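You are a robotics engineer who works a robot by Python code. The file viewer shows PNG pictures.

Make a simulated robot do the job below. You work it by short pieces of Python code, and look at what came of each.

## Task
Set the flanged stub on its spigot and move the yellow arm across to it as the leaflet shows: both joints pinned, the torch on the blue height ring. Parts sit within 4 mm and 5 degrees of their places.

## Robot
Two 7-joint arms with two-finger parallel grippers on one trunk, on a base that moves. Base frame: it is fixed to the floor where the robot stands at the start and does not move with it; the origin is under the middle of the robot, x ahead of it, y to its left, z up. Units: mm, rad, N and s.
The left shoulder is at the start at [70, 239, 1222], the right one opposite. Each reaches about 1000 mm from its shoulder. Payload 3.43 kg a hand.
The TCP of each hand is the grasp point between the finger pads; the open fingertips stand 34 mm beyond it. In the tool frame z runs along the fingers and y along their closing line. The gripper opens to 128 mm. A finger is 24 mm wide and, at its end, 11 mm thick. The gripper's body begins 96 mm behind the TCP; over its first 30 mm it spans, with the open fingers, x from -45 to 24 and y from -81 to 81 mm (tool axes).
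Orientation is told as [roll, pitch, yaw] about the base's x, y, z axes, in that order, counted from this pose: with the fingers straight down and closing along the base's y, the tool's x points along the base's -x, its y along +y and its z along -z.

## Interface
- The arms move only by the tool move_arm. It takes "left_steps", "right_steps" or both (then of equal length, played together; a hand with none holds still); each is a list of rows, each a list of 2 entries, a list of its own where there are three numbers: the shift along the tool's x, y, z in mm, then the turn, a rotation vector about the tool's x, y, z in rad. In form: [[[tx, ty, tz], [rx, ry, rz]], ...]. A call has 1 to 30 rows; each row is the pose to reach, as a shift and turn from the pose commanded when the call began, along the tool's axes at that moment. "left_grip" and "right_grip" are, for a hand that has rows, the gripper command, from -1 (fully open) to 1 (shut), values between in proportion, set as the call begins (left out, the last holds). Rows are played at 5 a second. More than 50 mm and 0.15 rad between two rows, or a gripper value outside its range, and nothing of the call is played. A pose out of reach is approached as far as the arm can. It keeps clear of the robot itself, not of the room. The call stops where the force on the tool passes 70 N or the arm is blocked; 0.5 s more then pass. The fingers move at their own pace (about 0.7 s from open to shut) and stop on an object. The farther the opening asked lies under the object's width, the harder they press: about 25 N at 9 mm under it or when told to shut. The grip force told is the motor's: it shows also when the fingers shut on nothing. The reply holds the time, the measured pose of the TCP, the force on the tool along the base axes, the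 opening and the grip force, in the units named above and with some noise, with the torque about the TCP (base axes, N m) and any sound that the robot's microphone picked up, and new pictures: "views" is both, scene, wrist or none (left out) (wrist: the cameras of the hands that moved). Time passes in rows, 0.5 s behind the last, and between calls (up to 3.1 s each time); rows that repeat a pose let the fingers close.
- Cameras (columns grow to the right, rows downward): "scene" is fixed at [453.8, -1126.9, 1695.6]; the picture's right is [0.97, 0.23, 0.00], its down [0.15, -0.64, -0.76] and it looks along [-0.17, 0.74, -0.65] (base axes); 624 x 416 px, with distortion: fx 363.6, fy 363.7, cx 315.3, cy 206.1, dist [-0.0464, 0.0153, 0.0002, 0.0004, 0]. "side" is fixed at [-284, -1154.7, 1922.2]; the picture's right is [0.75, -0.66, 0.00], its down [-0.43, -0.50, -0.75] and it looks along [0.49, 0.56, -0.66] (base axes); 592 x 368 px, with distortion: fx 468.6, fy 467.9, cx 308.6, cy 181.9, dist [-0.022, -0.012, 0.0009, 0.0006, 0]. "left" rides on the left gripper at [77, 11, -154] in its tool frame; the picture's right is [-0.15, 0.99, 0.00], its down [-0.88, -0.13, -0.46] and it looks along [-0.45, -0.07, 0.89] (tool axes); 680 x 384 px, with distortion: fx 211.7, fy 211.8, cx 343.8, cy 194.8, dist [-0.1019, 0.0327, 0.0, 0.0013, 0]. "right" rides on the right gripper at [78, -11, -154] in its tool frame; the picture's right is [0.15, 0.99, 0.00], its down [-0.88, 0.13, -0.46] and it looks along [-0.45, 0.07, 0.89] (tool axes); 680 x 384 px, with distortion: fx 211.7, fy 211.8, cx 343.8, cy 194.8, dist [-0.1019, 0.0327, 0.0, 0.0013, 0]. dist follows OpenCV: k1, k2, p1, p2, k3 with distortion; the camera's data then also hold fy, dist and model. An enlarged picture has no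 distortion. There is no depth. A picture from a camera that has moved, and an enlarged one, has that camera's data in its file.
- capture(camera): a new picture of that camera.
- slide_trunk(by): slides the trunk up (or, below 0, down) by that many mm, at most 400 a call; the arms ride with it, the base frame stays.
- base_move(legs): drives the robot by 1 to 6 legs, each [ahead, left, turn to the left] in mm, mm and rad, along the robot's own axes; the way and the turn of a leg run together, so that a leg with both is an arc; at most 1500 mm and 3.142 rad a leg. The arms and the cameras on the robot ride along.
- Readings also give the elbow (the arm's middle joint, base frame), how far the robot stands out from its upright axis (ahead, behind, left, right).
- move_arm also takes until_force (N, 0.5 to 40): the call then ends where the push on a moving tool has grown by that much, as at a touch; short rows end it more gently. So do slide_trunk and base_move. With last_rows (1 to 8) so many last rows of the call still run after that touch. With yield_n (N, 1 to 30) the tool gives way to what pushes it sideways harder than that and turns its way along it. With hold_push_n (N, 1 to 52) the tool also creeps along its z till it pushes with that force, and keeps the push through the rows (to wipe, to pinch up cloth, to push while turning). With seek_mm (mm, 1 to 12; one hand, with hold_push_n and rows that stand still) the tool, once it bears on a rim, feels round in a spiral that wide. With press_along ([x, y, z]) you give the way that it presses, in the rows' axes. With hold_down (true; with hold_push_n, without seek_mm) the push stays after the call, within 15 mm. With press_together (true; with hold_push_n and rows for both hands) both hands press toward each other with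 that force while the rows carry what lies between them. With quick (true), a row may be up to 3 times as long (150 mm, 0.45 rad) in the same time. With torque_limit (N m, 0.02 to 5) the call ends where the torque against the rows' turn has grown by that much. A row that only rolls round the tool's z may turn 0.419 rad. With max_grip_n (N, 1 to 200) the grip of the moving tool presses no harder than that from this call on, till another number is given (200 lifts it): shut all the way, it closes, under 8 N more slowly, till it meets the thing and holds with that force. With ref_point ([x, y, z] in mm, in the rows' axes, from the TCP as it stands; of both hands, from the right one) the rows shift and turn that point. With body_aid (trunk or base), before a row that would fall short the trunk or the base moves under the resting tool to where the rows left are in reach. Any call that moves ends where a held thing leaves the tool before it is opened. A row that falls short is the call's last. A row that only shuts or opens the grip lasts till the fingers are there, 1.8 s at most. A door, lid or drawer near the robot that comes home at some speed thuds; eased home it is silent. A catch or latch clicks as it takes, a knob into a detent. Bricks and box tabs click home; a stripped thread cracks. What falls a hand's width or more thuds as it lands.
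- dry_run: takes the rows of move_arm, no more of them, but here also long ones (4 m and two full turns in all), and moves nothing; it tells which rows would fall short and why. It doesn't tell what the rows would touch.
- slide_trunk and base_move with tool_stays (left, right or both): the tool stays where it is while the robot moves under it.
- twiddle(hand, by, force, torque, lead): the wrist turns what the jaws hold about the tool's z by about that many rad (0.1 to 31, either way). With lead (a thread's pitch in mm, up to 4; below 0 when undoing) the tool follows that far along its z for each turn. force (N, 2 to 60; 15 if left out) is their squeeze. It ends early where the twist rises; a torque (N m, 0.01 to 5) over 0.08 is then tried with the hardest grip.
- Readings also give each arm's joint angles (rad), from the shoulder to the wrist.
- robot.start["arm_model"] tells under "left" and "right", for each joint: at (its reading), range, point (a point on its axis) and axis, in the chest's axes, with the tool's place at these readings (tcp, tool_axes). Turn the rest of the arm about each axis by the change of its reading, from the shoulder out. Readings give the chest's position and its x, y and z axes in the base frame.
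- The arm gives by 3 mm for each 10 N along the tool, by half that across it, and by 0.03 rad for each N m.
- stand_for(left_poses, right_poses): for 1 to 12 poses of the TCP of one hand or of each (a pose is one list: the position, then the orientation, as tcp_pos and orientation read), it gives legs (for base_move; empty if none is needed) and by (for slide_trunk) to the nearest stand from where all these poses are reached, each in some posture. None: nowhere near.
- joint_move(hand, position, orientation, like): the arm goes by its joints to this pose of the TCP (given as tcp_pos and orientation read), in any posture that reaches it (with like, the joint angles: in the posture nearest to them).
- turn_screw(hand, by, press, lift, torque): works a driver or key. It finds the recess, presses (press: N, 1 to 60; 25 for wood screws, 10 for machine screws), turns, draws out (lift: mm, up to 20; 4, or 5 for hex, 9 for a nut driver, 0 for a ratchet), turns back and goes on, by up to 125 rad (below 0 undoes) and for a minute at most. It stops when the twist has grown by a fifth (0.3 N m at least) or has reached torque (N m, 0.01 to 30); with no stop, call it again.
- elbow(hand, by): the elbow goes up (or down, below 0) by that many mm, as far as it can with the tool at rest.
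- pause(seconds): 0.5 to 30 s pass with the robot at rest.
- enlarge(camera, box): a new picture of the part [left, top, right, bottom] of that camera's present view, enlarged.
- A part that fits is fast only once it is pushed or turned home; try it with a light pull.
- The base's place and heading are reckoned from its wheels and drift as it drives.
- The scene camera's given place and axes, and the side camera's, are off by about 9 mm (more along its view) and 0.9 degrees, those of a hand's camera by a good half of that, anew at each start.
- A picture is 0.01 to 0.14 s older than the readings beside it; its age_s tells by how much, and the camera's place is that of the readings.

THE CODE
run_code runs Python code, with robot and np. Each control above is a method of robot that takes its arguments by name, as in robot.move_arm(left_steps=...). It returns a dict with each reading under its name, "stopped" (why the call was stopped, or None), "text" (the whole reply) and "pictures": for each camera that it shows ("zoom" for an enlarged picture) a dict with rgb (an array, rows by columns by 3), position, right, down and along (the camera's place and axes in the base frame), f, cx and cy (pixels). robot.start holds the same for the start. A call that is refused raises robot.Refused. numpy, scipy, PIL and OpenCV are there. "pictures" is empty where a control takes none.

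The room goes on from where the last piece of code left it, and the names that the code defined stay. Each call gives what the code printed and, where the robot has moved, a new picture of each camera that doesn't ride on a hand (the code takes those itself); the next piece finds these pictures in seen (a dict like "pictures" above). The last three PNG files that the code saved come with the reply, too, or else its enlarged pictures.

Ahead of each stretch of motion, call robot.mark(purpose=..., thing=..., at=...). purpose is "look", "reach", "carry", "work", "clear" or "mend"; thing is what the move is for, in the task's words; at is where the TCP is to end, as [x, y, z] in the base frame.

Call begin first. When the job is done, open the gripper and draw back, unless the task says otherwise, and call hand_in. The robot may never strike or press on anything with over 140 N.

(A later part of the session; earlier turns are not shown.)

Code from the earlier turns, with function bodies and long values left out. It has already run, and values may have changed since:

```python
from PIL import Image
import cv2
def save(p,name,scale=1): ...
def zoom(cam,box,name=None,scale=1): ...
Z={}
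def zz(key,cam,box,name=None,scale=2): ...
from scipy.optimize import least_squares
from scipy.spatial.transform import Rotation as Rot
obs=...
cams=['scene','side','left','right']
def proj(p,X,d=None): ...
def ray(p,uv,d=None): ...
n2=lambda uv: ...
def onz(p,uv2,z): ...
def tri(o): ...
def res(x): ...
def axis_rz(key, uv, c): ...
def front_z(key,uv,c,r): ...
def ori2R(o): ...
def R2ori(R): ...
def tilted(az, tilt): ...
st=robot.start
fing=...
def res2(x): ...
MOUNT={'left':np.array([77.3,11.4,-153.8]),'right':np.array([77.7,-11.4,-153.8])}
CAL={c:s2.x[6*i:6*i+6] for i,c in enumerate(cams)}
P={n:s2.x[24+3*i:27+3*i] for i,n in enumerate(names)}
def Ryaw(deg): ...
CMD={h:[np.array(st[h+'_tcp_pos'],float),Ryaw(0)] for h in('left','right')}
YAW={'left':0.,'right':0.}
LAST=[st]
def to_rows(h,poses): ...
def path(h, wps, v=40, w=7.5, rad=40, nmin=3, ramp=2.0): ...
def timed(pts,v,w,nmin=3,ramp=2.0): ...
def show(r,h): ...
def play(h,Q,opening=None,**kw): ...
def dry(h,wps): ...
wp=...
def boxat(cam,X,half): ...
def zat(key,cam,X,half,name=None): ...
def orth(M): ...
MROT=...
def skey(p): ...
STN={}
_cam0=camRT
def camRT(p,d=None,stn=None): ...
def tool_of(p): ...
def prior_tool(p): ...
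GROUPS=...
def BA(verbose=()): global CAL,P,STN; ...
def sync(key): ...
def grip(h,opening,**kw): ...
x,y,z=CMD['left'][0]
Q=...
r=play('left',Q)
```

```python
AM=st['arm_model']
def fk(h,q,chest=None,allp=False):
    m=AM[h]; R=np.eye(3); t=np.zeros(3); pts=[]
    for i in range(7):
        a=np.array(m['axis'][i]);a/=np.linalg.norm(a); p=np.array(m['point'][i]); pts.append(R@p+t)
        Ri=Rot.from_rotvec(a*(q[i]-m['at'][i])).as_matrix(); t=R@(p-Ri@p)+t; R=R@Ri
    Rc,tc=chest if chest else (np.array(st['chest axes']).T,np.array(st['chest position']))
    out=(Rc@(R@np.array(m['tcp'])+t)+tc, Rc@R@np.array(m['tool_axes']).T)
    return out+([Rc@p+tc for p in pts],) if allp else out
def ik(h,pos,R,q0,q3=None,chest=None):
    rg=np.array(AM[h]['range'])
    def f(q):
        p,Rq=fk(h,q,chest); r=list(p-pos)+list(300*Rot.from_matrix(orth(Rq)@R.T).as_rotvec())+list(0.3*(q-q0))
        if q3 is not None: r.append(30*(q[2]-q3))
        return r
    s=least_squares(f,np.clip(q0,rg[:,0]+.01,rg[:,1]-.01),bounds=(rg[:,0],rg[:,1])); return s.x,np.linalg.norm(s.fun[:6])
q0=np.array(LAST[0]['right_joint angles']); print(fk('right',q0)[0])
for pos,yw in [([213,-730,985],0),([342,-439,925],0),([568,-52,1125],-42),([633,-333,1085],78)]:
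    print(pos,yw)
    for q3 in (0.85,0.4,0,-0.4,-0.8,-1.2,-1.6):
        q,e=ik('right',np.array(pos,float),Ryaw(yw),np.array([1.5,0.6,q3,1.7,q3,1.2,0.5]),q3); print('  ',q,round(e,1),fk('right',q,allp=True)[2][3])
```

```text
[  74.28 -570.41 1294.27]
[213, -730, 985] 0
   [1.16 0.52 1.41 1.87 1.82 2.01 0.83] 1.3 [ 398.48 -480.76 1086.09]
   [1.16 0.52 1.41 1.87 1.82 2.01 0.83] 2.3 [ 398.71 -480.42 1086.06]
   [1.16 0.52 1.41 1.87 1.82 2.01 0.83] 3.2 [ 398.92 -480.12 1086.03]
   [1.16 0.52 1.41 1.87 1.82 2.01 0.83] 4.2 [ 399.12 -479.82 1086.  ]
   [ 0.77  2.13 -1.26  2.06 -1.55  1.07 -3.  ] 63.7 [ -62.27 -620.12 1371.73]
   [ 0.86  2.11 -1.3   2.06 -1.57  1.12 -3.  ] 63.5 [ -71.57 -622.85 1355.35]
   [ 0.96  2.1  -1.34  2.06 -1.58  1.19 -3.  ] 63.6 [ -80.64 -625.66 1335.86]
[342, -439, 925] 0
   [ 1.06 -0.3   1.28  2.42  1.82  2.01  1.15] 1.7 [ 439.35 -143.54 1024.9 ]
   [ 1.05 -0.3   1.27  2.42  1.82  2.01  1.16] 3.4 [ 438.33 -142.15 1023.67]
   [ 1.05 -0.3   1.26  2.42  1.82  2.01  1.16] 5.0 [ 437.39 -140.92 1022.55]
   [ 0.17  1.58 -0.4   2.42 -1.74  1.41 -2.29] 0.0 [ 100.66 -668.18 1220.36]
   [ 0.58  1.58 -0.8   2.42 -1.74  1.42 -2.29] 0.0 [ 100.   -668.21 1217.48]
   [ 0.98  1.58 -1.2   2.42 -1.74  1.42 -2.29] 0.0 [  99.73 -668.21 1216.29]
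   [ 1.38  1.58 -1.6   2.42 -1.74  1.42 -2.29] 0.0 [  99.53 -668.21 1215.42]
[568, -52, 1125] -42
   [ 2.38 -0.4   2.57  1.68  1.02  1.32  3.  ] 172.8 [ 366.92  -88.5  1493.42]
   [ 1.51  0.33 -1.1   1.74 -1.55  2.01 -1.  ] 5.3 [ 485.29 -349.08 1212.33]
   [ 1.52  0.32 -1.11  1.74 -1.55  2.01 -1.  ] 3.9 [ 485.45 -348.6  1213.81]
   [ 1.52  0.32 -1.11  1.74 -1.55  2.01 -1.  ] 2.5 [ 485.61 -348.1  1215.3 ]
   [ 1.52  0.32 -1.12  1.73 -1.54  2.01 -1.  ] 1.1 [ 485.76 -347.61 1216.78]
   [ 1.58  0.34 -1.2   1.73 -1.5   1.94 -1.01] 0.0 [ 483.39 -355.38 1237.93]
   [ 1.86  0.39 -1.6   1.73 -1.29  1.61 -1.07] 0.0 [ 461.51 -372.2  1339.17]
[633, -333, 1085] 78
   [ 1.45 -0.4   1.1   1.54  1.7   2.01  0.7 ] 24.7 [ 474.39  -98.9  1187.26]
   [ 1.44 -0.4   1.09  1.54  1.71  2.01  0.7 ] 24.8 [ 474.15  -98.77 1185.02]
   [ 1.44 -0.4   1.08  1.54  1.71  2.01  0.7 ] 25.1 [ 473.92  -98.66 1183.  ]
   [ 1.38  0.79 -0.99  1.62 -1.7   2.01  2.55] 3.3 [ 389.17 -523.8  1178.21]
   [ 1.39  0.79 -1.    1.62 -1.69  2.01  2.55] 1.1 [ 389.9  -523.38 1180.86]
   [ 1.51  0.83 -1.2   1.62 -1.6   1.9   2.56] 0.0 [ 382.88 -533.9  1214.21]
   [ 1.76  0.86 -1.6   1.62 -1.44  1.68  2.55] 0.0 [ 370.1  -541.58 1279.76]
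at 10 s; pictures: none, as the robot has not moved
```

```python
def ik_sw(h,pos,R,q0,sw):
    rg=np.array(AM[h]['range'])
    def f(q):
        p,Rq,pts=fk(h,q,allp=True); a=pts[5]-pts[1]; a/=np.linalg.norm(a); up=np.array([0,0,1.])-a*a[2]; up/=np.linalg.norm(up); out=np.cross(a,up)*(1 if h=='right' else -1)
        e=pts[3]-pts[1]
        return list(p-pos)+list(300*Rot.from_matrix(orth(Rq)@R.T).as_rotvec())+[300*(np.arctan2(e@out,e@up)-np.radians(sw))]
    s=least_squares(f,q0); return s.x,np.linalg.norm(s.fun),float(np.min(np.minimum(s.x-rg[:,0],rg[:,1]-s.x)))
qs=q0.copy()
for pos,yw in [([78,-572,1291],0),([213,-730,985],0),([213,-730,905],0),([342,-439,925],0),([342,-439,1050],0),([450,-250,1220],-20),([568,-52,1125],-42)]:
    print(pos,yw); q=qs.copy()
    for sw in (-40,-20,0,20,40,60,80):
        q,e,m=ik_sw('right',np.array(pos,float),Ryaw(yw),q,sw)
        if sw==-40: qs=q.copy()
        print('  ',sw,q,round(e,1),round(m,2),fk('right',q,allp=True)[2][3])
```

```text
[78, -572, 1291] 0
   -40 [2.63 0.07 1.14 2.08 0.52 1.27 0.91] 0.0 0.34 [ 267.03 -300.92 1599.  ]
   -20 [ 2.88 -0.01  1.36  2.08  0.28  1.14  1.24] 0.0 0.09 [ 174.68 -267.48 1637.94]
   0 [ 3.14 -0.03  1.6   2.08 -0.    1.1   1.6 ] 0.0 -0.18 [  70.35 -257.64 1651.46]
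   20 [ 3.4   0.    1.83  2.08 -0.28  1.14  1.96] 0.0 -0.44 [ -33.37 -272.59 1637.94]
   40 [ 3.65  0.1   2.04  2.08 -0.52  1.27  2.28] 0.0 -0.68 [-123.96 -310.53 1599.01]
   60 [ 3.88  0.24  2.23  2.08 -0.7   1.46  2.55] 0.0 -0.91 [-190.51 -366.89 1539.35]
   80 [ 4.08  0.42  2.39  2.08 -0.82  1.69  2.79] 0.0 -1.12 [-224.99 -434.86 1466.17]
[213, -730, 985] 0
   -40 [2.28 0.58 1.83 1.87 1.06 0.83 0.97] 0.0 0.64 [ 334.9  -500.48 1437.44]
   -20 [2.57 0.65 1.91 1.87 0.66 0.59 1.28] 0.0 0.4 [ 253.52 -524.35 1486.41]
   0 [ 2.87  0.74  1.96  1.87 -0.    0.49  1.86] 0.0 0.1 [ 160.95 -551.42 1503.42]
   20 [ 3.2   0.84  1.97  1.87 -0.66  0.59  2.43] 0.0 -0.23 [  68.36 -578.42 1486.42]
   40 [ 3.56  0.93  1.94  1.87 -1.06  0.83  2.74] 0.0 -0.59 [ -13.08 -602.08 1437.45]
   60 [ 3.98  1.01  1.83  1.87 -1.31  1.11  2.88] 0.0 -1.01 [ -73.56 -619.57 1362.42]
   80 [ 4.46  1.06  1.67  1.87 -1.49  1.42  2.93] 0.0 -1.49 [-105.77 -628.76 1270.4 ]
[213, -730, 905] 0
   -40 [2.14 0.68 1.98 1.85 1.23 0.74 0.87] 0.0 0.58 [ 342.02 -531.1  1382.21]
   -20 [2.44 0.78 2.03 1.85 0.83 0.48 1.14] 0.0 0.52 [ 263.52 -561.94 1430.1 ]
   0 [ 2.77  0.89  2.03  1.85 -0.    0.34  1.86] 0.0 0.2 [ 172.58 -591.25 1446.73]
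   20 [ 3.15  1.    1.97  1.85 -0.83  0.48  2.57] 0.0 -0.19 [  80.16 -615.48 1430.1 ]
   40 [ 3.61  1.08  1.82  1.85 -1.23  0.74  2.84] 0.0 -0.65 [  -2.61 -631.72 1382.21]
   60 [ 4.15  1.11  1.59  1.85 -1.45  1.04  2.93] 0.0 -1.18 [ -65.72 -638.   1308.83]
   80 [ 4.69  1.09  1.35  1.85 -1.63  1.34  2.94] 0.0 -1.72 [-101.57 -633.58 1218.82]
[342, -439, 925] 0
   -40 [ 2.11 -0.02  2.33  2.42  1.72  0.69  0.89] 0.0 0.1 [ 449.58 -253.93 1422.84]
   -20 [2.3  0.19 2.51 2.42 1.8  0.35 0.76] 0.0 0.05 [ 399.01 -340.32 1479.41]
   0 [ 2.45  0.44  2.67  2.42  3.14  0.07 -0.64] 0.0 -0.28 [ 334.97 -433.77 1499.05]
   20 [ 2.59  0.7   2.8   2.42  4.49  0.35 -2.03] 0.0 -1.63 [ 265.2  -523.   1479.41]
   40 [ 2.71  0.97  2.91  2.42  4.56  0.69 -2.16] 0.0 -1.7 [ 198.1  -597.27 1422.84]
   60 [ 2.82  1.25  3.01  2.42  4.57  1.04 -2.22] 0.0 -1.71 [ 141.76 -647.61 1336.17]
   80 [ 3.05  1.53  2.98  2.42  4.55  1.38 -2.28] 0.0 -1.69 [ 102.98 -667.95 1229.87]
[342, -439, 1050] 0
   -40 [ 2.39 -0.16  2.16  2.42  1.17  0.76  1.31] 0.0 0.1 [ 374.79 -199.21 1522.23]
   -20 [2.61 0.03 2.38 2.42 0.87 0.46 1.63] 0.0 0.1 [ 307.35 -273.2  1578.7 ]
   0 [ 2.79  0.25  2.55  2.42 -0.    0.3   2.51] 0.0 0.01 [ 237.46 -362.33 1598.31]
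   20 [ 2.94  0.5   2.7   2.42 -0.87  0.46  3.39] 0.0 -0.39 [ 173.57 -455.85 1578.7 ]
   40 [ 3.07  0.76  2.83  2.42 -1.17  0.76  3.71] 0.0 -0.71 [ 123.37 -542.47 1522.23]
   60 [ 3.18  1.04  2.94  2.42 -1.3   1.08  3.85] 0.0 -0.85 [  92.92 -611.75 1435.71]
   80 [ 3.3   1.32  3.04  2.42 -1.36  1.42  3.94] 0.0 -0.94 [  85.9  -655.34 1329.58]
[450, -250, 1220] -20
   -40 [ 2.84 -0.5   2.61  2.09  0.65  1.12  2.73] 0.0 -0.1 [ 209.77  -46.84 1579.8 ]
   -20 [ 2.95 -0.26  2.88  2.09  0.36  0.96  3.06] 0.0 -0.32 [ 179.46 -137.99 1625.03]
   0 [ 2.99  0.    3.11  2.09 -0.    0.9   3.46] 0.0 -0.55 [ 166.95 -242.25 1640.73]
   20 [ 2.97  0.27  3.34  2.09 -0.36  0.96  3.87] 0.0 -0.87 [ 173.75 -347.04 1625.03]
   40 [ 2.87  0.52  3.61  2.09 -0.65  1.12  4.2 ] 0.0 -1.2 [ 199.03 -439.71 1579.81]
   60 [ 2.68  0.73  3.95  2.09 -0.86  1.35  4.45] 0.0 -1.45 [ 239.76 -509.1  1510.52]
   80 [ 2.35  0.87  4.42  2.09 -1.    1.61  4.65] 0.0 -1.85 [ 291.   -546.83 1425.53]
[568, -52, 1125] -42
   -40 [ 2.62 -0.66  2.93  1.73  0.79  1.07  3.57] 0.0 -0.57 [ 269.23   16.85 1503.46]
   -20 [ 2.64 -0.42  3.2   1.73  0.44  0.9   3.86] 0.0 -0.86 [ 286.39  -61.57 1547.84]
   0 [ 2.59 -0.19  3.45  1.73 -0.    0.83  4.23] 0.0 -1.23 [ 314.46 -147.52 1563.25]
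   20 [ 2.5   0.02  3.7   1.73 -0.44  0.9   4.61] 0.0 -1.61 [ 350.05 -230.63 1547.84]
   40 [ 2.35  0.2   3.97  1.73 -0.79  1.07  4.9 ] 0.0 -1.9 [ 388.87 -300.89 1503.47]
   60 [ 2.14  0.33  4.29  1.73 -1.05  1.3   5.09] 0.0 -2.09 [ 426.24 -349.82 1435.48]
   80 [ 1.9   0.39  4.63  1.73 -1.26  1.57  5.2 ] 0.0 -2.2 [ 457.65 -371.51 1352.08]
at 10 s; pictures: none, as the robot has not moved
```

```python
def jpath(h,qa,qb):
    T=np.linspace(0,1,21); F=[fk(h,qa+(qb-qa)*t,allp=True) for t in T]; p=np.array([f[0] for f in F]); a,b=p[0],p[-1]; u=(b-a)/np.linalg.norm(b-a)
    s_=np.clip((p-a)@u,0,np.linalg.norm(b-a)); dev=np.linalg.norm(p-a-s_[:,None]*u,axis=1)
    return dev.max(),p[:,2].min(),np.linalg.norm(np.diff(p,axis=0),axis=1).sum(),np.degrees(np.arccos(min(-f[1][2,2] for f in F))),p
for pos in ([213,-730,1000],[200,-710,1100],[170,-680,1200],[300,-550,1250]):
  for yw in (90,170):
    q=np.array([0.42,2.21,-1.2,1.87,-1.06,0.83,-1.97+np.radians(yw-90)]); print(pos,yw)
    for sw in (40,60,80,100,115,130):
        q,e,m=ik_sw('right',np.array(pos,float),Ryaw(yw),q,sw)
        alt=q.copy(); alt[0]=(q[0]+2*np.pi)%(2*np.pi)-np.pi; alt[1]=np.pi-q[1]; alt[2]=(q[2]+2*np.pi)%(2*np.pi)-np.pi
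        print('  ',sw,q,round(e,1),round(m,2),np.array(jpath('right',q0,q)[:4]),'| alt',alt[:3],np.array(jpath('right',q0,alt)[:4]) if alt[0]>-1.15 else '')
```

```text
[213, -730, 1000] 90
   40 [ 0.41  2.23 -1.19  1.87 -1.03  0.85  1.15] 0.0 0.33 [ 432.22 1000.   1556.8    89.26] | alt [-2.73  0.91  1.96] 
   60 [ 0.81  2.15 -1.27  1.87 -1.28  1.13  1.29] 0.0 0.42 [ 411.55 1000.   1498.88   77.86] | alt [-2.33  0.99  1.87] 
   80 [ 1.28  2.09 -1.42  1.87 -1.46  1.43  1.36] 0.0 0.47 [ 386.62 1000.   1441.02   66.72] | alt [-1.86  1.05  1.72] 
   100 [ 1.79  2.08 -1.62  1.87 -1.63  1.74  1.36] 0.0 0.27 [ 361.3  1000.   1382.95   57.9 ] | alt [-1.35  1.06  1.52] 
   115 [ 2.16  2.1  -1.76  1.87 -1.76  1.97  1.33] 0.0 0.04 [ 344.19 1000.   1339.55   55.12] | alt [-0.98  1.04  1.38] [ 235.96 1000.05  795.89  104.19]
   130 [ 2.51  2.15 -1.87  1.87 -1.92  2.19  1.26] 0.0 -0.18 [ 329.98 1000.   1301.07   56.81] | alt [-0.64  1.    1.27] [ 259.25 1000.02  849.85   98.76]
[213, -730, 1000] 170
   40 [ 0.41  2.23 -1.19  1.87 -1.03  0.85 -0.25] 0.0 0.33 [ 432.22 1000.   1556.81   89.26] | alt [-2.73  0.91  1.96] 
   60 [ 0.82  2.15 -1.27  1.87 -1.28  1.13 -0.1 ] 0.0 0.42 [ 411.55 1000.   1498.9    77.87] | alt [-2.33  0.99  1.87] 
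   80 [ 1.28  2.09 -1.42  1.87 -1.46  1.43 -0.04] 0.0 0.47 [ 386.62 1000.   1441.04   66.72] | alt [-1.86  1.05  1.72] 
   100 [ 1.79  2.08 -1.62  1.87 -1.63  1.74 -0.03] 0.0 0.27 [ 361.29 1000.   1382.96   57.91] | alt [-1.35  1.06  1.52] 
   115 [ 2.16  2.1  -1.76  1.87 -1.76  1.97 -0.06] 0.0 0.04 [ 344.18 1000.   1339.56   55.13] | alt [-0.98  1.04  1.38] [ 235.91 1000.05  795.76  104.2 ]
   130 [ 2.51  2.15 -1.87  1.87 -1.92  2.19 -0.13] 0.0 -0.18 [ 329.98 1000.   1301.08   56.82] | alt [-0.64  1.    1.27] [ 259.19 1000.02  849.71   98.77]
[200, -710, 1100] 90
   40 [ 0.41  2.43 -1.1   1.91 -0.86  0.97  1.04] 0.0 0.14 [ 385.65 1097.55 1396.12   85.35] | alt [-2.73  0.71  2.04] 
   60 [ 0.72  2.31 -1.07  1.91 -1.11  1.23  1.23] 0.0 0.25 [ 365.25 1100.   1320.09   75.67] | alt [-2.42  0.83  2.07] 
   80 [ 1.07  2.19 -1.1   1.91 -1.29  1.52  1.35] 0.0 0.37 [ 344.88 1100.   1247.12   66.16] | alt [-2.07  0.95  2.04] 
   100 [ 1.5   2.09 -1.22  1.91 -1.44  1.83  1.41] 0.0 0.18 [ 327.38 1100.   1185.11   57.16] | alt [-1.64  1.05  1.92] 
   115 [ 1.88  2.04 -1.38  1.91 -1.55  2.06  1.43] 0.0 -0.05 [ 316.81 1100.   1147.85   51.94] | alt [-1.26  1.1   1.76] 
   130 [ 2.31  2.02 -1.58  1.91 -1.68  2.29  1.42] 0.0 -0.29 [ 308.25 1100.   1117.49   50.41] | alt [-0.83  1.12  1.56] [ 189.74 1100.04  626.69   95.3 ]
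[200, -710, 1100] 170
   40 [ 0.41  2.43 -1.1   1.91 -0.86  0.97 -0.36] 0.0 0.14 [ 385.64 1097.56 1396.12   85.36] | alt [-2.73  0.71  2.04] 
   60 [ 0.72  2.31 -1.07  1.91 -1.11  1.23 -0.16] 0.0 0.25 [ 365.24 1100.   1320.1    75.68] | alt [-2.42  0.83  2.07] 
   80 [ 1.07  2.19 -1.1   1.91 -1.29  1.52 -0.05] 0.0 0.37 [ 344.87 1100.   1247.13   66.17] | alt [-2.07  0.95  2.04] 
   100 [ 1.5   2.09 -1.22  1.91 -1.44  1.83  0.01] 0.0 0.18 [ 327.37 1100.   1185.11   57.17] | alt [-1.64  1.05  1.92] 
   115 [ 1.88  2.04 -1.38  1.91 -1.55  2.06  0.03] 0.0 -0.05 [ 316.81 1100.   1147.85   51.95] | alt [-1.26  1.1   1.76] 
   130 [ 2.31  2.02 -1.58  1.91 -1.68  2.29  0.02] 0.0 -0.29 [ 308.25 1100.   1117.49   50.42] | alt [-0.83  1.12  1.56] [ 189.69 1100.04  626.56   95.31]
[170, -680, 1200] 90
   40 [ 0.43  2.64 -1.05  1.91 -0.7   1.13  0.91] 0.0 -0.07 [ 348.19 1190.03 1243.77   80.91] | alt [-2.71  0.5   2.09] 
   60 [ 0.68  2.5  -0.94  1.91 -0.93  1.36  1.14] 0.0 0.07 [ 327.76 1200.   1155.1    72.56] | alt [-2.46  0.64  2.2 ] 
   80 [ 0.94  2.34 -0.87  1.91 -1.1   1.62  1.3 ] 0.0 0.22 [ 306.58 1200.   1066.24   64.71] | alt [-2.2   0.8   2.27] 
   100 [ 1.25  2.18 -0.86  1.91 -1.23  1.91  1.43] 0.0 0.1 [ 287.64 1200.    986.93   57.21] | alt [-1.9   0.96  2.28] 
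   115 [ 1.53  2.06 -0.92  1.91 -1.32  2.13  1.5 ] 0.0 -0.13 [ 276.91 1200.    940.4    51.88] | alt [-1.61  1.08  2.22] 
   130 [ 1.9   1.96 -1.08  1.91 -1.39  2.36  1.57] 0.0 -0.35 [ 272.77 1200.    910.07   47.21] | alt [-1.24  1.18  2.06] 
[170, -680, 1200] 170
   40 [ 0.43  2.64 -1.05  1.91 -0.7   1.13 -0.48] 0.0 -0.07 [ 348.19 1190.04 1243.76   80.91] | alt [-2.71  0.5   2.09] 
   60 [ 0.68  2.5  -0.94  1.91 -0.93  1.36 -0.26] 0.0 0.07 [ 327.75 1200.   1155.1    72.57] | alt [-2.46  0.64  2.2 ] 
   80 [ 0.94  2.34 -0.87  1.91 -1.1   1.62 -0.09] 0.0 0.22 [ 306.58 1200.   1066.24   64.72] | alt [-2.2   0.8   2.27] 
   100 [ 1.25  2.18 -0.86  1.91 -1.23  1.91  0.03] 0.0 0.1 [ 287.64 1200.    986.93   57.22] | alt [-1.9   0.96  2.28] 
   115 [ 1.53  2.06 -0.92  1.91 -1.32  2.13  0.11] 0.0 -0.13 [ 276.9  1200.    940.4    51.88] | alt [-1.61  1.08  2.22] 
   130 [ 1.9   1.96 -1.08  1.91 -1.39  2.36  0.17] 0.0 -0.35 [ 272.76 1200.    910.06   47.22] | alt [-1.24  1.18  2.06] 
[300, -550, 1250] 90
   40 [ 0.29  2.66 -0.56  2.02 -0.61  1.19  1.33] 0.0 -0.09 [ 329.26 1250.   1011.81   76.03] | alt [-2.85  0.49  2.58] 
   60 [ 0.44  2.42 -0.41  2.02 -0.81  1.4   1.58] 0.0 0.14 [ 305.85 1250.    923.24   70.2 ] | alt [-2.71  0.72  2.73] 
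   80 [ 0.57  2.18 -0.28  2.02 -0.95  1.65  1.79] 0.0 0.35 [ 279.22 1250.    829.32   64.66] | alt [-2.57  0.96  2.86] 
   100 [ 0.69  1.93 -0.16  2.02 -1.05  1.93  1.97] 0.0 0.08 [ 252.05 1250.    736.8    59.41] | alt [-2.45  1.22  2.99] 
   115 [ 0.77  1.73 -0.06  2.02 -1.09  2.14  2.1 ] 0.0 -0.13 [ 232.38 1250.    671.64   55.75] | alt [-2.37  1.41  3.08] 
   130 [ 0.91  1.54 -0.02  2.02 -1.1   2.35  2.24] 0.0 -0.35 [ 217.83 1250.    621.64   51.32] | alt [-2.23  1.61  3.12] 
[300, -550, 1250] 170
   40 [ 0.29  2.66 -0.56  2.02 -0.61  1.19 -0.07] 0.0 -0.09 [ 329.27 1250.   1011.85   76.03] | alt [-2.85  0.49  2.58] 
   60 [ 0.44  2.42 -0.41  2.02 -0.81  1.4   0.19] 0.0 0.14 [ 305.87 1250.    923.29   70.2 ] | alt [-2.7   0.72  2.73] 
   80 [ 0.57  2.18 -0.28  2.02 -0.95  1.65  0.39] 0.0 0.35 [ 279.24 1250.    829.39   64.66] | alt [-2.57  0.96  2.86] 
   100 [ 0.69  1.93 -0.16  2.02 -1.05  1.93  0.57] 0.0 0.08 [ 252.08 1250.    736.89   59.4 ] | alt [-2.45  1.22  2.99] 
   115 [ 0.77  1.73 -0.06  2.02 -1.09  2.14  0.7 ] 0.0 -0.13 [ 232.44 1250.    671.81   55.74] | alt [-2.37  1.41  3.08] 
   130 [ 0.91  1.54 -0.02  2.02 -1.1   2.35  0.84] 0.0 -0.35 [ 217.54 1250.    620.97   51.4 ] | alt [-2.24  1.61  3.12]
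at 10 s; pictures: none, as the robot has not moved
```

```python
pos=np.array([213.3,-729.4,1035.]); yw=138
q,e,m=ik_sw('right',pos,Ryaw(yw),np.array([1.5,2.08,-1.5,1.87,-1.55,1.6,0.5]),88); print(q,e,m)
robot.mark(purpose='reach',thing='flanged stub',at=[213,-729,905])
try:
    r=robot.joint_move(hand='right',position=[float(a) for a in pos],orientation=[0,0,float(np.radians(yw))],like=[float(a) for a in q]); LAST[0]=r; show(r,'right'); print(r['text'])
    CMD['right']=[pos.copy(),Ryaw(yw)]; YAW['right']=yw
    zat('r1_stub','right',P['stub'],100,'a.png'); zat('r1_ring','right',[260,-560,860],100,'b.png')
except robot.Refused as ex: print('refused',ex)
```

```text
[ 1.38  2.09 -1.36  1.87 -1.47  1.59  0.52] 1.3598293912884463e-12 0.42174584288965344
t 17.5 stopped None | right tcp [ 213.2 -728.3 1035.2] ori [  0.11   0.11 137.8 ] F [-0.3, 0.1, 0.0] T [0.0, 0.02, 0.0] open 128.1 gf 0.0
   q [1.307, 2.101, -1.333, 1.874, -1.443, 1.536, 0.522] elbow [-110.8, -628.1, 1278.6] chest [2.5, -1.5, 1221.7] {}
time_s: 17.5
left_tcp_pos: [431.2, 250.2, 1359.8]
left_orientation: [0.002, -0.004, 0.0]
left_contact_force: [-0.9, -0.2, -5.6]
left_torque: [-0.01, 0.02, 0.0]
left_opening: 31.3
left_grasp_force: 24.4
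left_joint angles: [2.477, 0.803, -1.712, 1.85, -0.815, 1.878, -2.018]
left_elbow: [271.8, 525.9, 1471.5]
right_tcp_pos: [213.2, -728.3, 1035.2]
right_orientation: [0.002, 0.002, 2.405]
right_contact_force: [-0.3, 0.1, 0.0]
right_torque: [0.0, 0.02, 0.0]
right_opening: 128.1
right_grasp_force: 0.0
right_joint angles: [1.307, 2.101, -1.333, 1.874, -1.443, 1.536, 0.522]
right_elbow: [-110.8, -628.1, 1278.6]
trunk travel left (down, up): [-702.0, 238.0]
robot x, y, heading: [-0.2, -1.0, 0.001]
stands out: [484.0, 299.0, 599.0, 798.0]
chest position: [2.5, -1.5, 1221.7]
chest axes: [[1.0, 0.0, -0.0019], [0.0, 1.0, 0.0009], [0.0019, -0.0009, 1.0]]
r1_stub (385, 680, 3) 690.9 329.6 330.0
r1_ring (385, 680, 3) 664.9 663.3 258.2
at 18 s; pictures: scene, side, a.png, b.png
```

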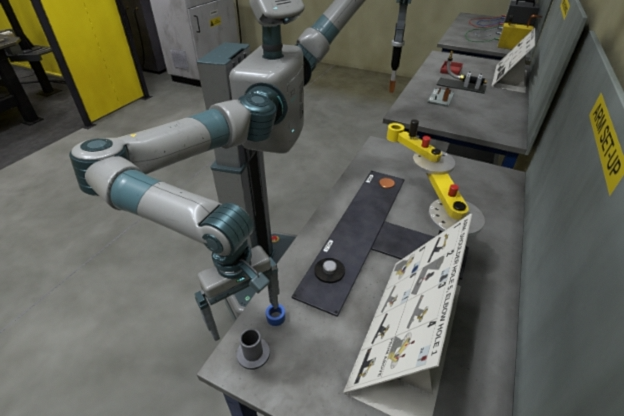

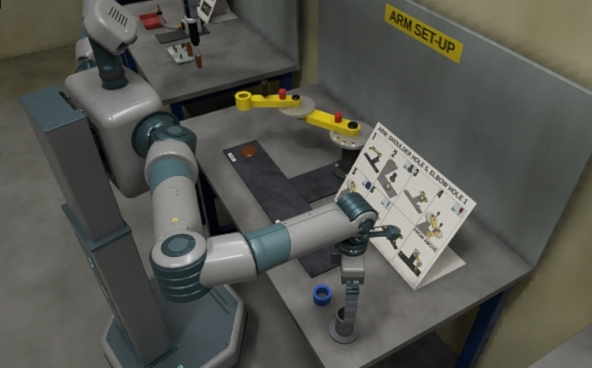

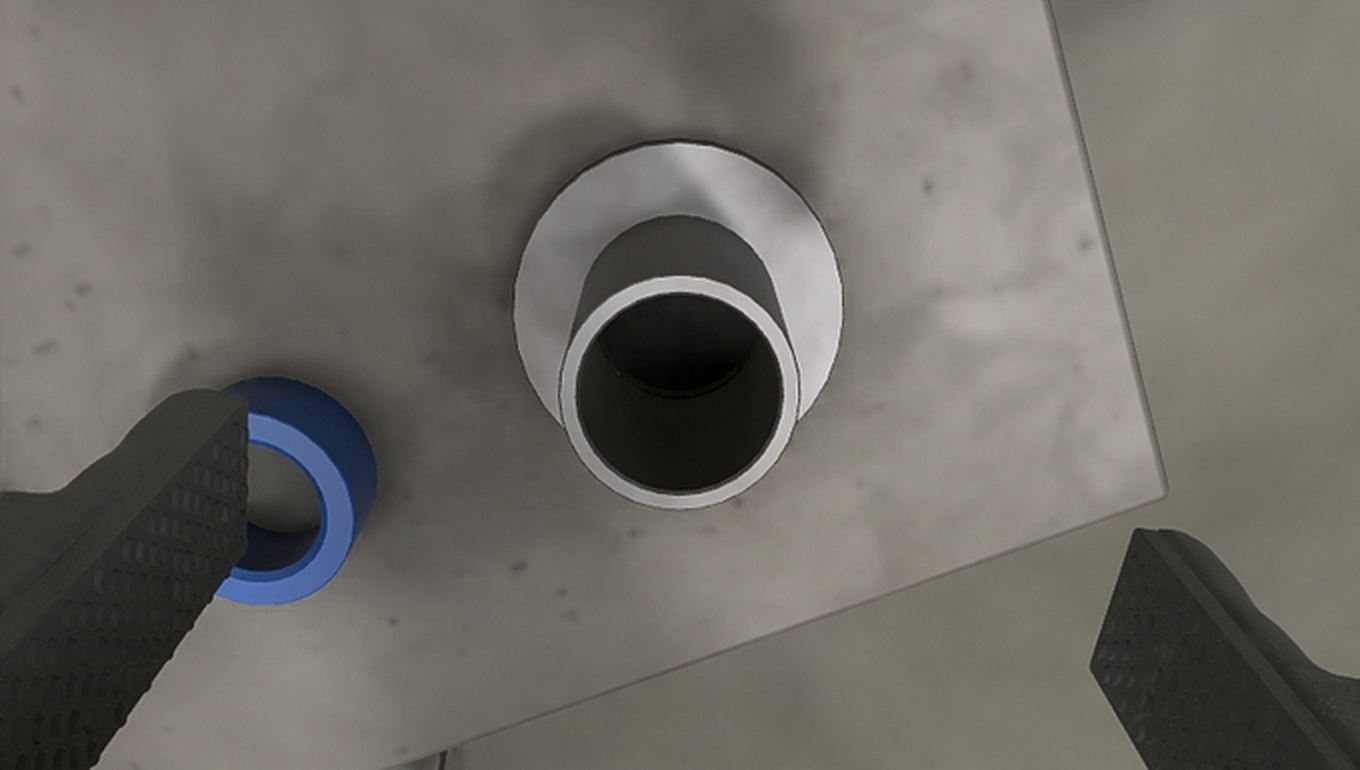

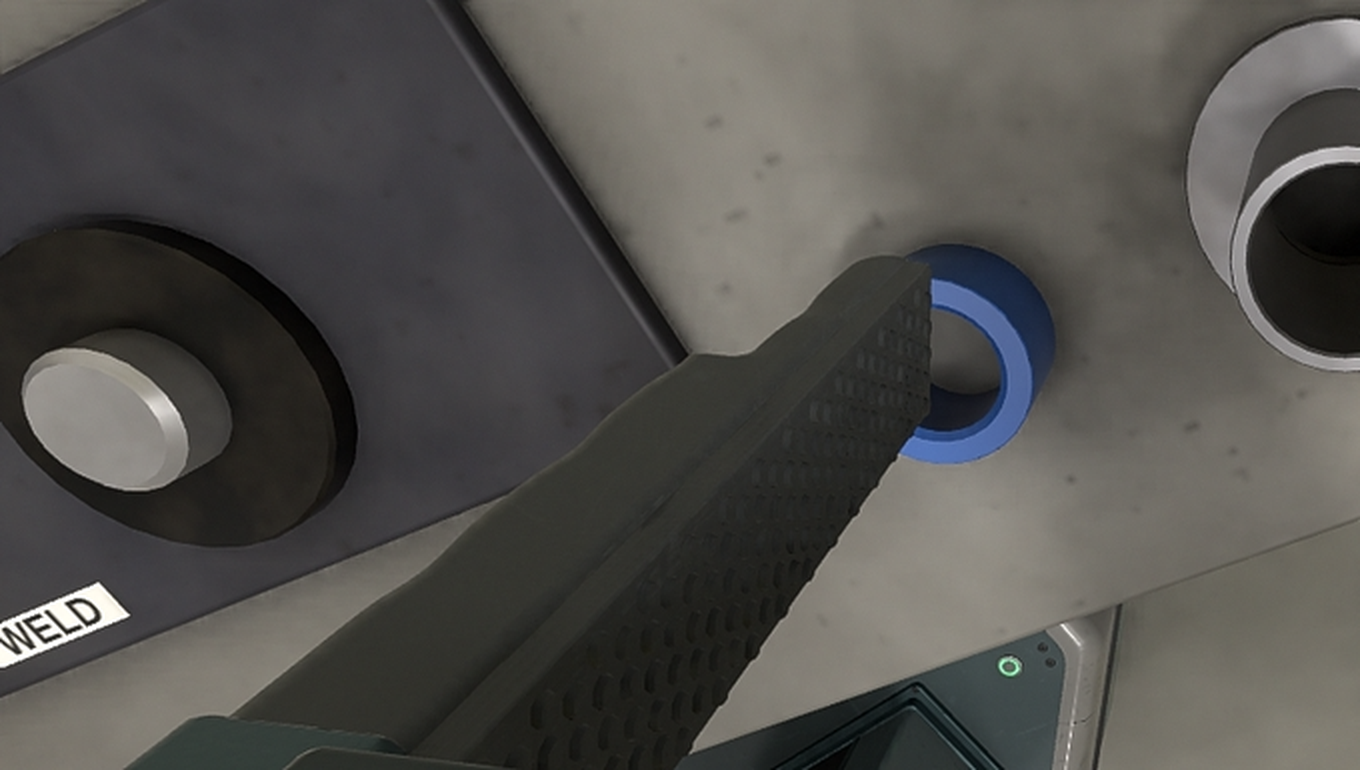

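```python
from scipy.ndimage import map_coordinates,gaussian_filter
def fitc(key,c,r,win=5,arc=(0,360),fixr=False,draw=None,it=3,quiet=False):
    p=Z[key]; im=gaussian_filter(np.sqrt(p['rgb'].astype(float)),(0.7,0.7,0)); H,W=im.shape[:2]; c=np.array(c,float).copy()
    arcs=arc if hasattr(arc[0],'__len__') else [arc]
    th=np.radians(np.concatenate([np.arange(a,b,3) for a,b in arcs])); U=np.stack([np.cos(th),np.sin(th),0*th],1)
    for k in range(it):
        a=proj(p,c+r*U); n=proj(p,c+(r+0.5)*U)-a; n/=np.linalg.norm(n,axis=1)[:,None]
        w=win if k==0 else min(win,2.0); ss=np.arange(-w,w+.01,0.1); X=[];E=[]
        for ai,ni in zip(a,n):
            q=ai+ss[:,None]*ni
            if q.min()<1 or q[:,0].max()>W-2 or q[:,1].max()>H-2: continue
            g=np.linalg.norm([map_coordinates(im[...,ch],(q+.5*ni).T[::-1],order=1)-map_coordinates(im[...,ch],(q-.5*ni).T[::-1],order=1) for ch in range(3)],axis=0)
            j=g.argmax()
            if 0<j<len(ss)-1 and g[j]>0.12: X.append(onz(p,(q[j]+.25)*2,c[2])[:2]);E.append(q[j])
        X=np.array(X); r0=r
        s=least_squares(lambda v:np.append(np.linalg.norm(X-v[:2],axis=1)-(r0 if fixr else v[2]),1e-3*(v[2]-r0)),[c[0],c[1],r],loss='cauchy',f_scale=0.25)
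        c[:2]=s.x[:2]; r=s.x[2]
    if not quiet: print(key,'c',c,'r',round(r,2),'n',int((abs(s.fun)<0.4).sum()),'/',len(th),'med',round(float(np.median(abs(s.fun))),2))
    if draw:
        I=cv2.resize(p['rgb'],None,fx=2,fy=2,interpolation=cv2.INTER_CUBIC)
        for e in E: cv2.circle(I,tuple(int(round(v)) for v in (e+.25)*2),1,(255,0,0),-1)
        Image.fromarray(I).save(draw)
    return c,r
def addc(n,key,r,c=None,**kw):
    c,r=fitc(key,P[n] if c is None else c,r,**kw); obs.setdefault(n,{})[key]=tuple((proj(Z[key],c)+.25)*2)
addc('stub','r1_stub',20.2,c=onz(Z['r1_stub'],(679,393),P['stub'][2]),win=3)
addc('stub','sc_parts',20.2,win=3);addc('stub','sd_parts',20.2,win=3)
addc('ring','r1_stub',25,c=onz(Z['r1_stub'],(255,509),P['ring'][2]),win=5,fixr=True,draw='a.png')
for k in ('sc_parts','sd_parts','r_parts','l_parts'): addc('ring',k,25,win=3)
addc('spig','r1_ring',16.7,c=onz(Z['r1_ring'],(94,424),P['spig'][2]),win=2.5,draw='b.png')
for k in ('sc_spig','sd_spig','l_spig'): addc('spig',k,16.7,win=2.5)
obs['spig'].pop('r_parts')
obs['weld3']['r1_ring']=(102,583);obs['weld4']['r1_ring']=(131,615)
BA(['spig','ring','stub','shcap','shpin','elcap','elpin','hex','weld3'])
sync('r1_stub')
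wp=[[213,-730,905,138],[213,-730,970,138],[342,-439,970,138],[342,-439,925,138],[342,-439,1020,138],[450,-250,1220,138],[568,-50,1200,138],[568,-50,1125,138],[633,-47,1138,138],[633,-47,1170,138],[568,-50,1098,138],[568,-50,1170,138],[654,-238,1170,138],[654,-238,1085,138],[617,-279,1098,198],[634,-332,1098,258],[634,-332,1180,258],[513,-498,1180,258],[513,-498,1098,258],[513,-498,1170,258],[477,-444,1170,180],[477,-444,1125,180],[477,-444,1220,180],[235,-620,1150,168],[235,-620,884,168],[235,-620,1160,168],[346,-416,1160,168]]
dry('right',wp);
```

```text
r1_stub c [ 212.66 -729.31  922.42] r 20.52 n 121 / 120 med 0.08
sc_parts c [ 213.16 -729.45  922.42] r 19.94 n 108 / 120 med 0.1
sd_parts c [ 213.02 -729.29  922.42] r 19.96 n 120 / 120 med 0.06
r1_stub c [ 235.17 -620.1   876.75] r 25.0 n 71 / 120 med 0.21
sc_parts c [ 235.24 -620.06  876.75] r 24.87 n 116 / 120 med 0.11
sd_parts c [ 235.74 -620.04  876.75] r 24.93 n 121 / 120 med 0.06
r_parts c [ 236.06 -620.46  876.75] r 24.76 n 114 / 120 med 0.13
l_parts c [ 235.6  -620.47  876.75] r 24.92 n 105 / 120 med 0.12
r1_ring c [ 341.73 -440.32  885.51] r 16.5 n 98 / 120 med 0.09
sc_spig c [ 341.9  -439.41  885.51] r 16.71 n 97 / 120 med 0.12
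sd_spig c [ 342.28 -439.37  885.51] r 16.67 n 85 / 120 med 0.2
l_spig c [ 342.18 -439.73  885.51] r 16.54 n 121 / 120 med 0.09
cost 22.885118625293643 297
scene [4.79 0.47 5.19] [ 0.62  0.04 -0.4 ]
side [ 1.77 -0.3  -7.94] [0.39 0.22 0.25]
left [-0.2   0.14  1.26] [ 0.01  0.35 -0.08]
right [-2.83  1.81 -0.54] [-0.01 -0.43 -0.25]
('left', 0.0) [ 521.48  -34.18 1309.96] [0.07 0.02 0.16] shift [ 0.02 -0.7   0.01]
('right', 0.0) [  78.52 -571.67 1290.87] [ 0.19  0.16 -0.03] shift [-0.11  0.73 -0.07]
('right', 17.5) [ 213.32 -730.05 1035.04] [ -0.03   0.15 137.74] shift [ 0.15 -0.45  0.08]
('left', 2.7) [ 466.05   39.37 1228.82] [0.13 0.14 0.19] shift [-0.13  0.44 -0.02]
spig [ 341.89 -439.25  886.87] [0.4, 0.1, 0.0, 0.5]
ring [ 235.44 -619.65  878.36] [0.3, 0.1, 0.3, 0.1, 0.5]
stub [ 213.   -728.49  923.33] [0.2, 0.1, 0.1]
shcap [ 669.78 -291.59 1056.7 ] [0.1, 0.1, 0.1]
shpin [ 652.63 -239.26 1079.39] [0.2, 0.3, 0.1]
elcap [ 601.44  -82.58 1095.38] [0.2, 0.6, 0.1, 0.7]
elpin [ 567.18  -51.9  1118.71] [0.2, 0.3, 0.3, 0.4]
hex [ 467.95   37.8  1180.88] [1.1, 0.5, 0.5, 0.1]
weld3 [ 317.64 -365.45  858.8 ] [0.8, 0.7, 0.6, 0.4, 0.6]
sync [ 0.02 -0.65  0.04]
right hand would fall short: row 24, 25, 26, 27 (row 24: joint 1, 6 at its end (1 is at the shoulder); short by 174.0 mm and 0.122 rad; another posture of the arm reaches the last pose; with body_aid the robot looks for a place from which the rows are in reach)
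at 18 s; pictures: scene, side, a.png, b.png
```

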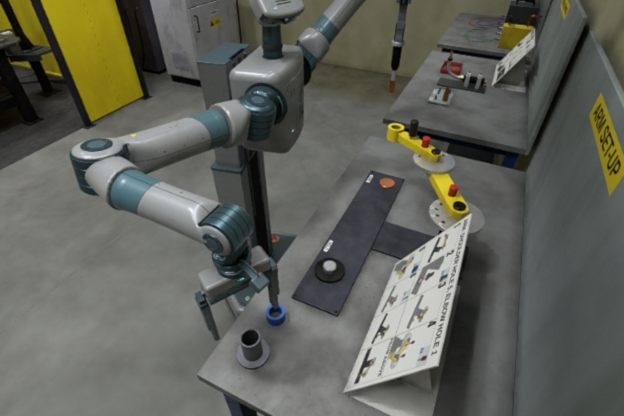

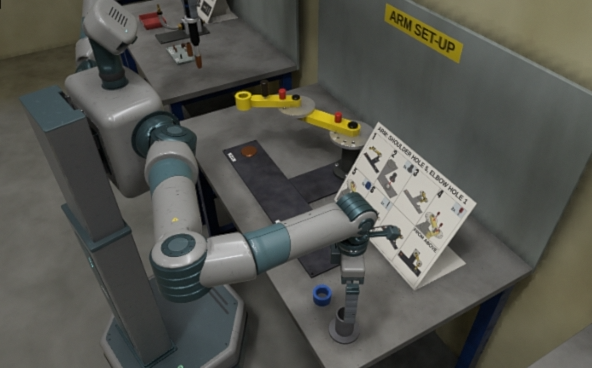

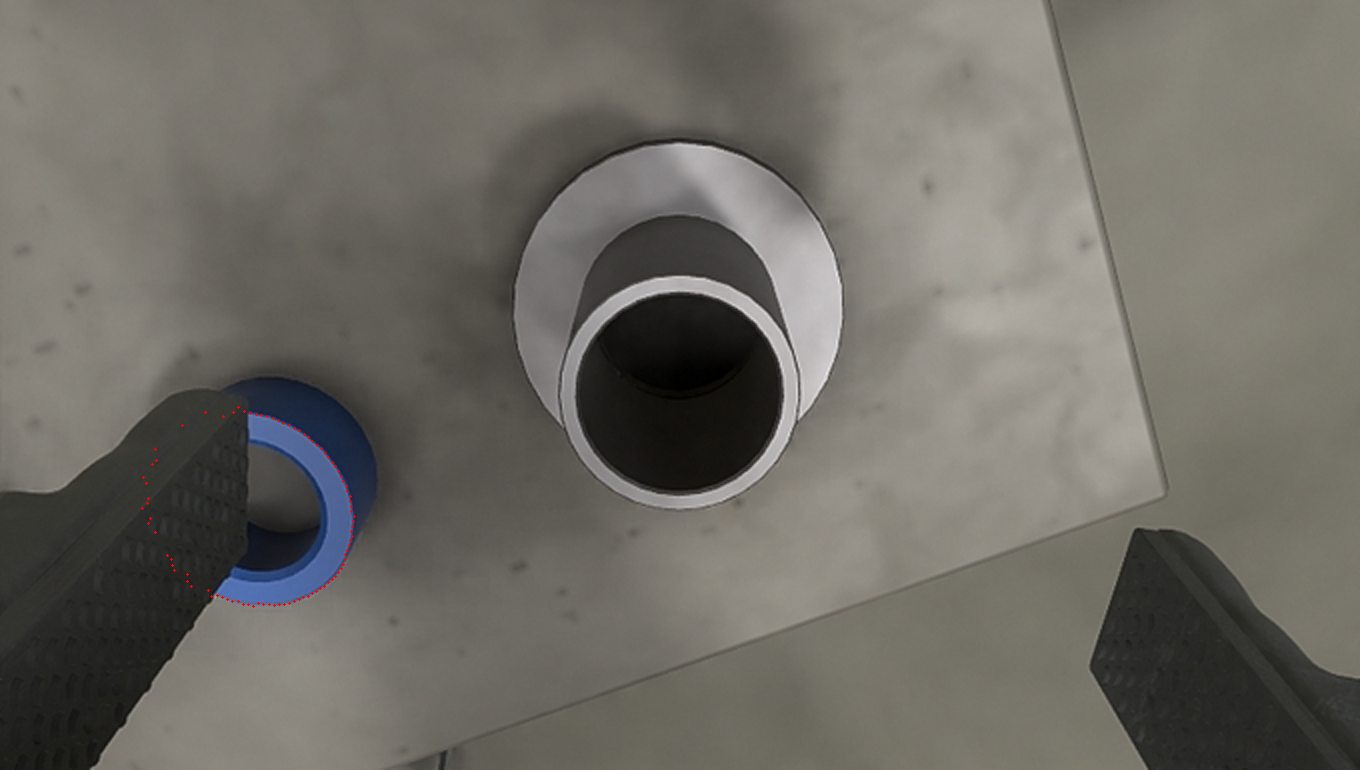

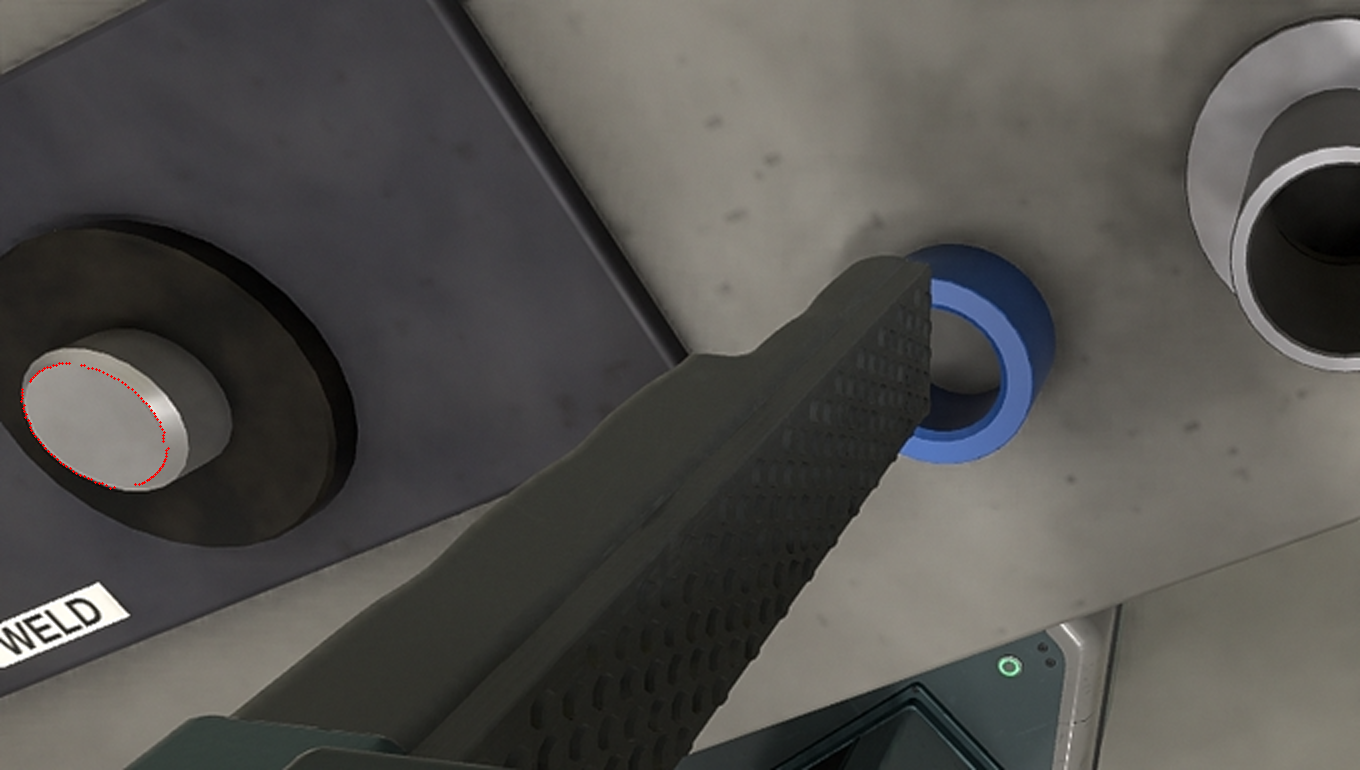

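```python
robot.mark(purpose='reach',thing='flanged stub',at=[213,-728.5,903])
r=play('right',path('right',[[213.0,-728.6,903,138]],v=32),opening=76)
if not r['stopped'] and np.linalg.norm(r['right_contact_force'])<4: r=grip('right',0)
p=zat('r2_stub','right',[213,-728.5,890],100,'a.png')
def in_tool(key,X):
    Rt,tt=STN.get(skey(Z[key]),tool_of(Z[key])); return Rt.T@(X-tt)
print(tool_of(p)[1])
c,rr=fitc('r2_stub',P['stub'],20.4,win=7,draw='b.png'); print(in_tool('r2_stub',c))
```

```text
t 19.5 stopped None | right tcp [ 212.2 -726.3  903.5] ori [  0.06  -0.23 138.37] F [0.4, 0.0, 0.1] T [0.03, -0.01, 0.01] open 76.2 gf 0.1
   q [1.307, 2.046, -1.682, 1.866, -1.552, 1.206, 0.538] elbow [-91.3, -634.9, 1261.6] chest [2.3, -0.3, 1220.9] {"right joints allow a turn about the tool's z of": [2.443, -3.491]}
t 20.6 stopped None | right tcp [ 212.3 -726.6  903.1] ori [ -0.06  -0.29 138.2 ] F [0.1, -0.4, 2.3] T [-0.03, -0.16, -0.07] open 47.6 gf 25.7
   q [1.306, 2.044, -1.682, 1.864, -1.552, 1.206, 0.538] elbow [-90.3, -634.7, 1260.3] chest [2.4, -0.3, 1220.9] {'left_mean force': [-0.14, 0.09, -5.28], 'right_mean force': [0.14, -0.22, 0.53], "right joints allow a turn about the tool's z of": [2.443, -3.491]}
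r2_stub (385, 680, 3) 697.5 325.9 224.3
[ 212.72 -728.81  902.74]
r2_stub c [ 213.94 -729.85  923.33] r 20.23 n 105 / 120 med 0.11
[  1.54  -0.02 -20.6 ]
at 21 s; pictures: scene, side, a.png, b.png
```

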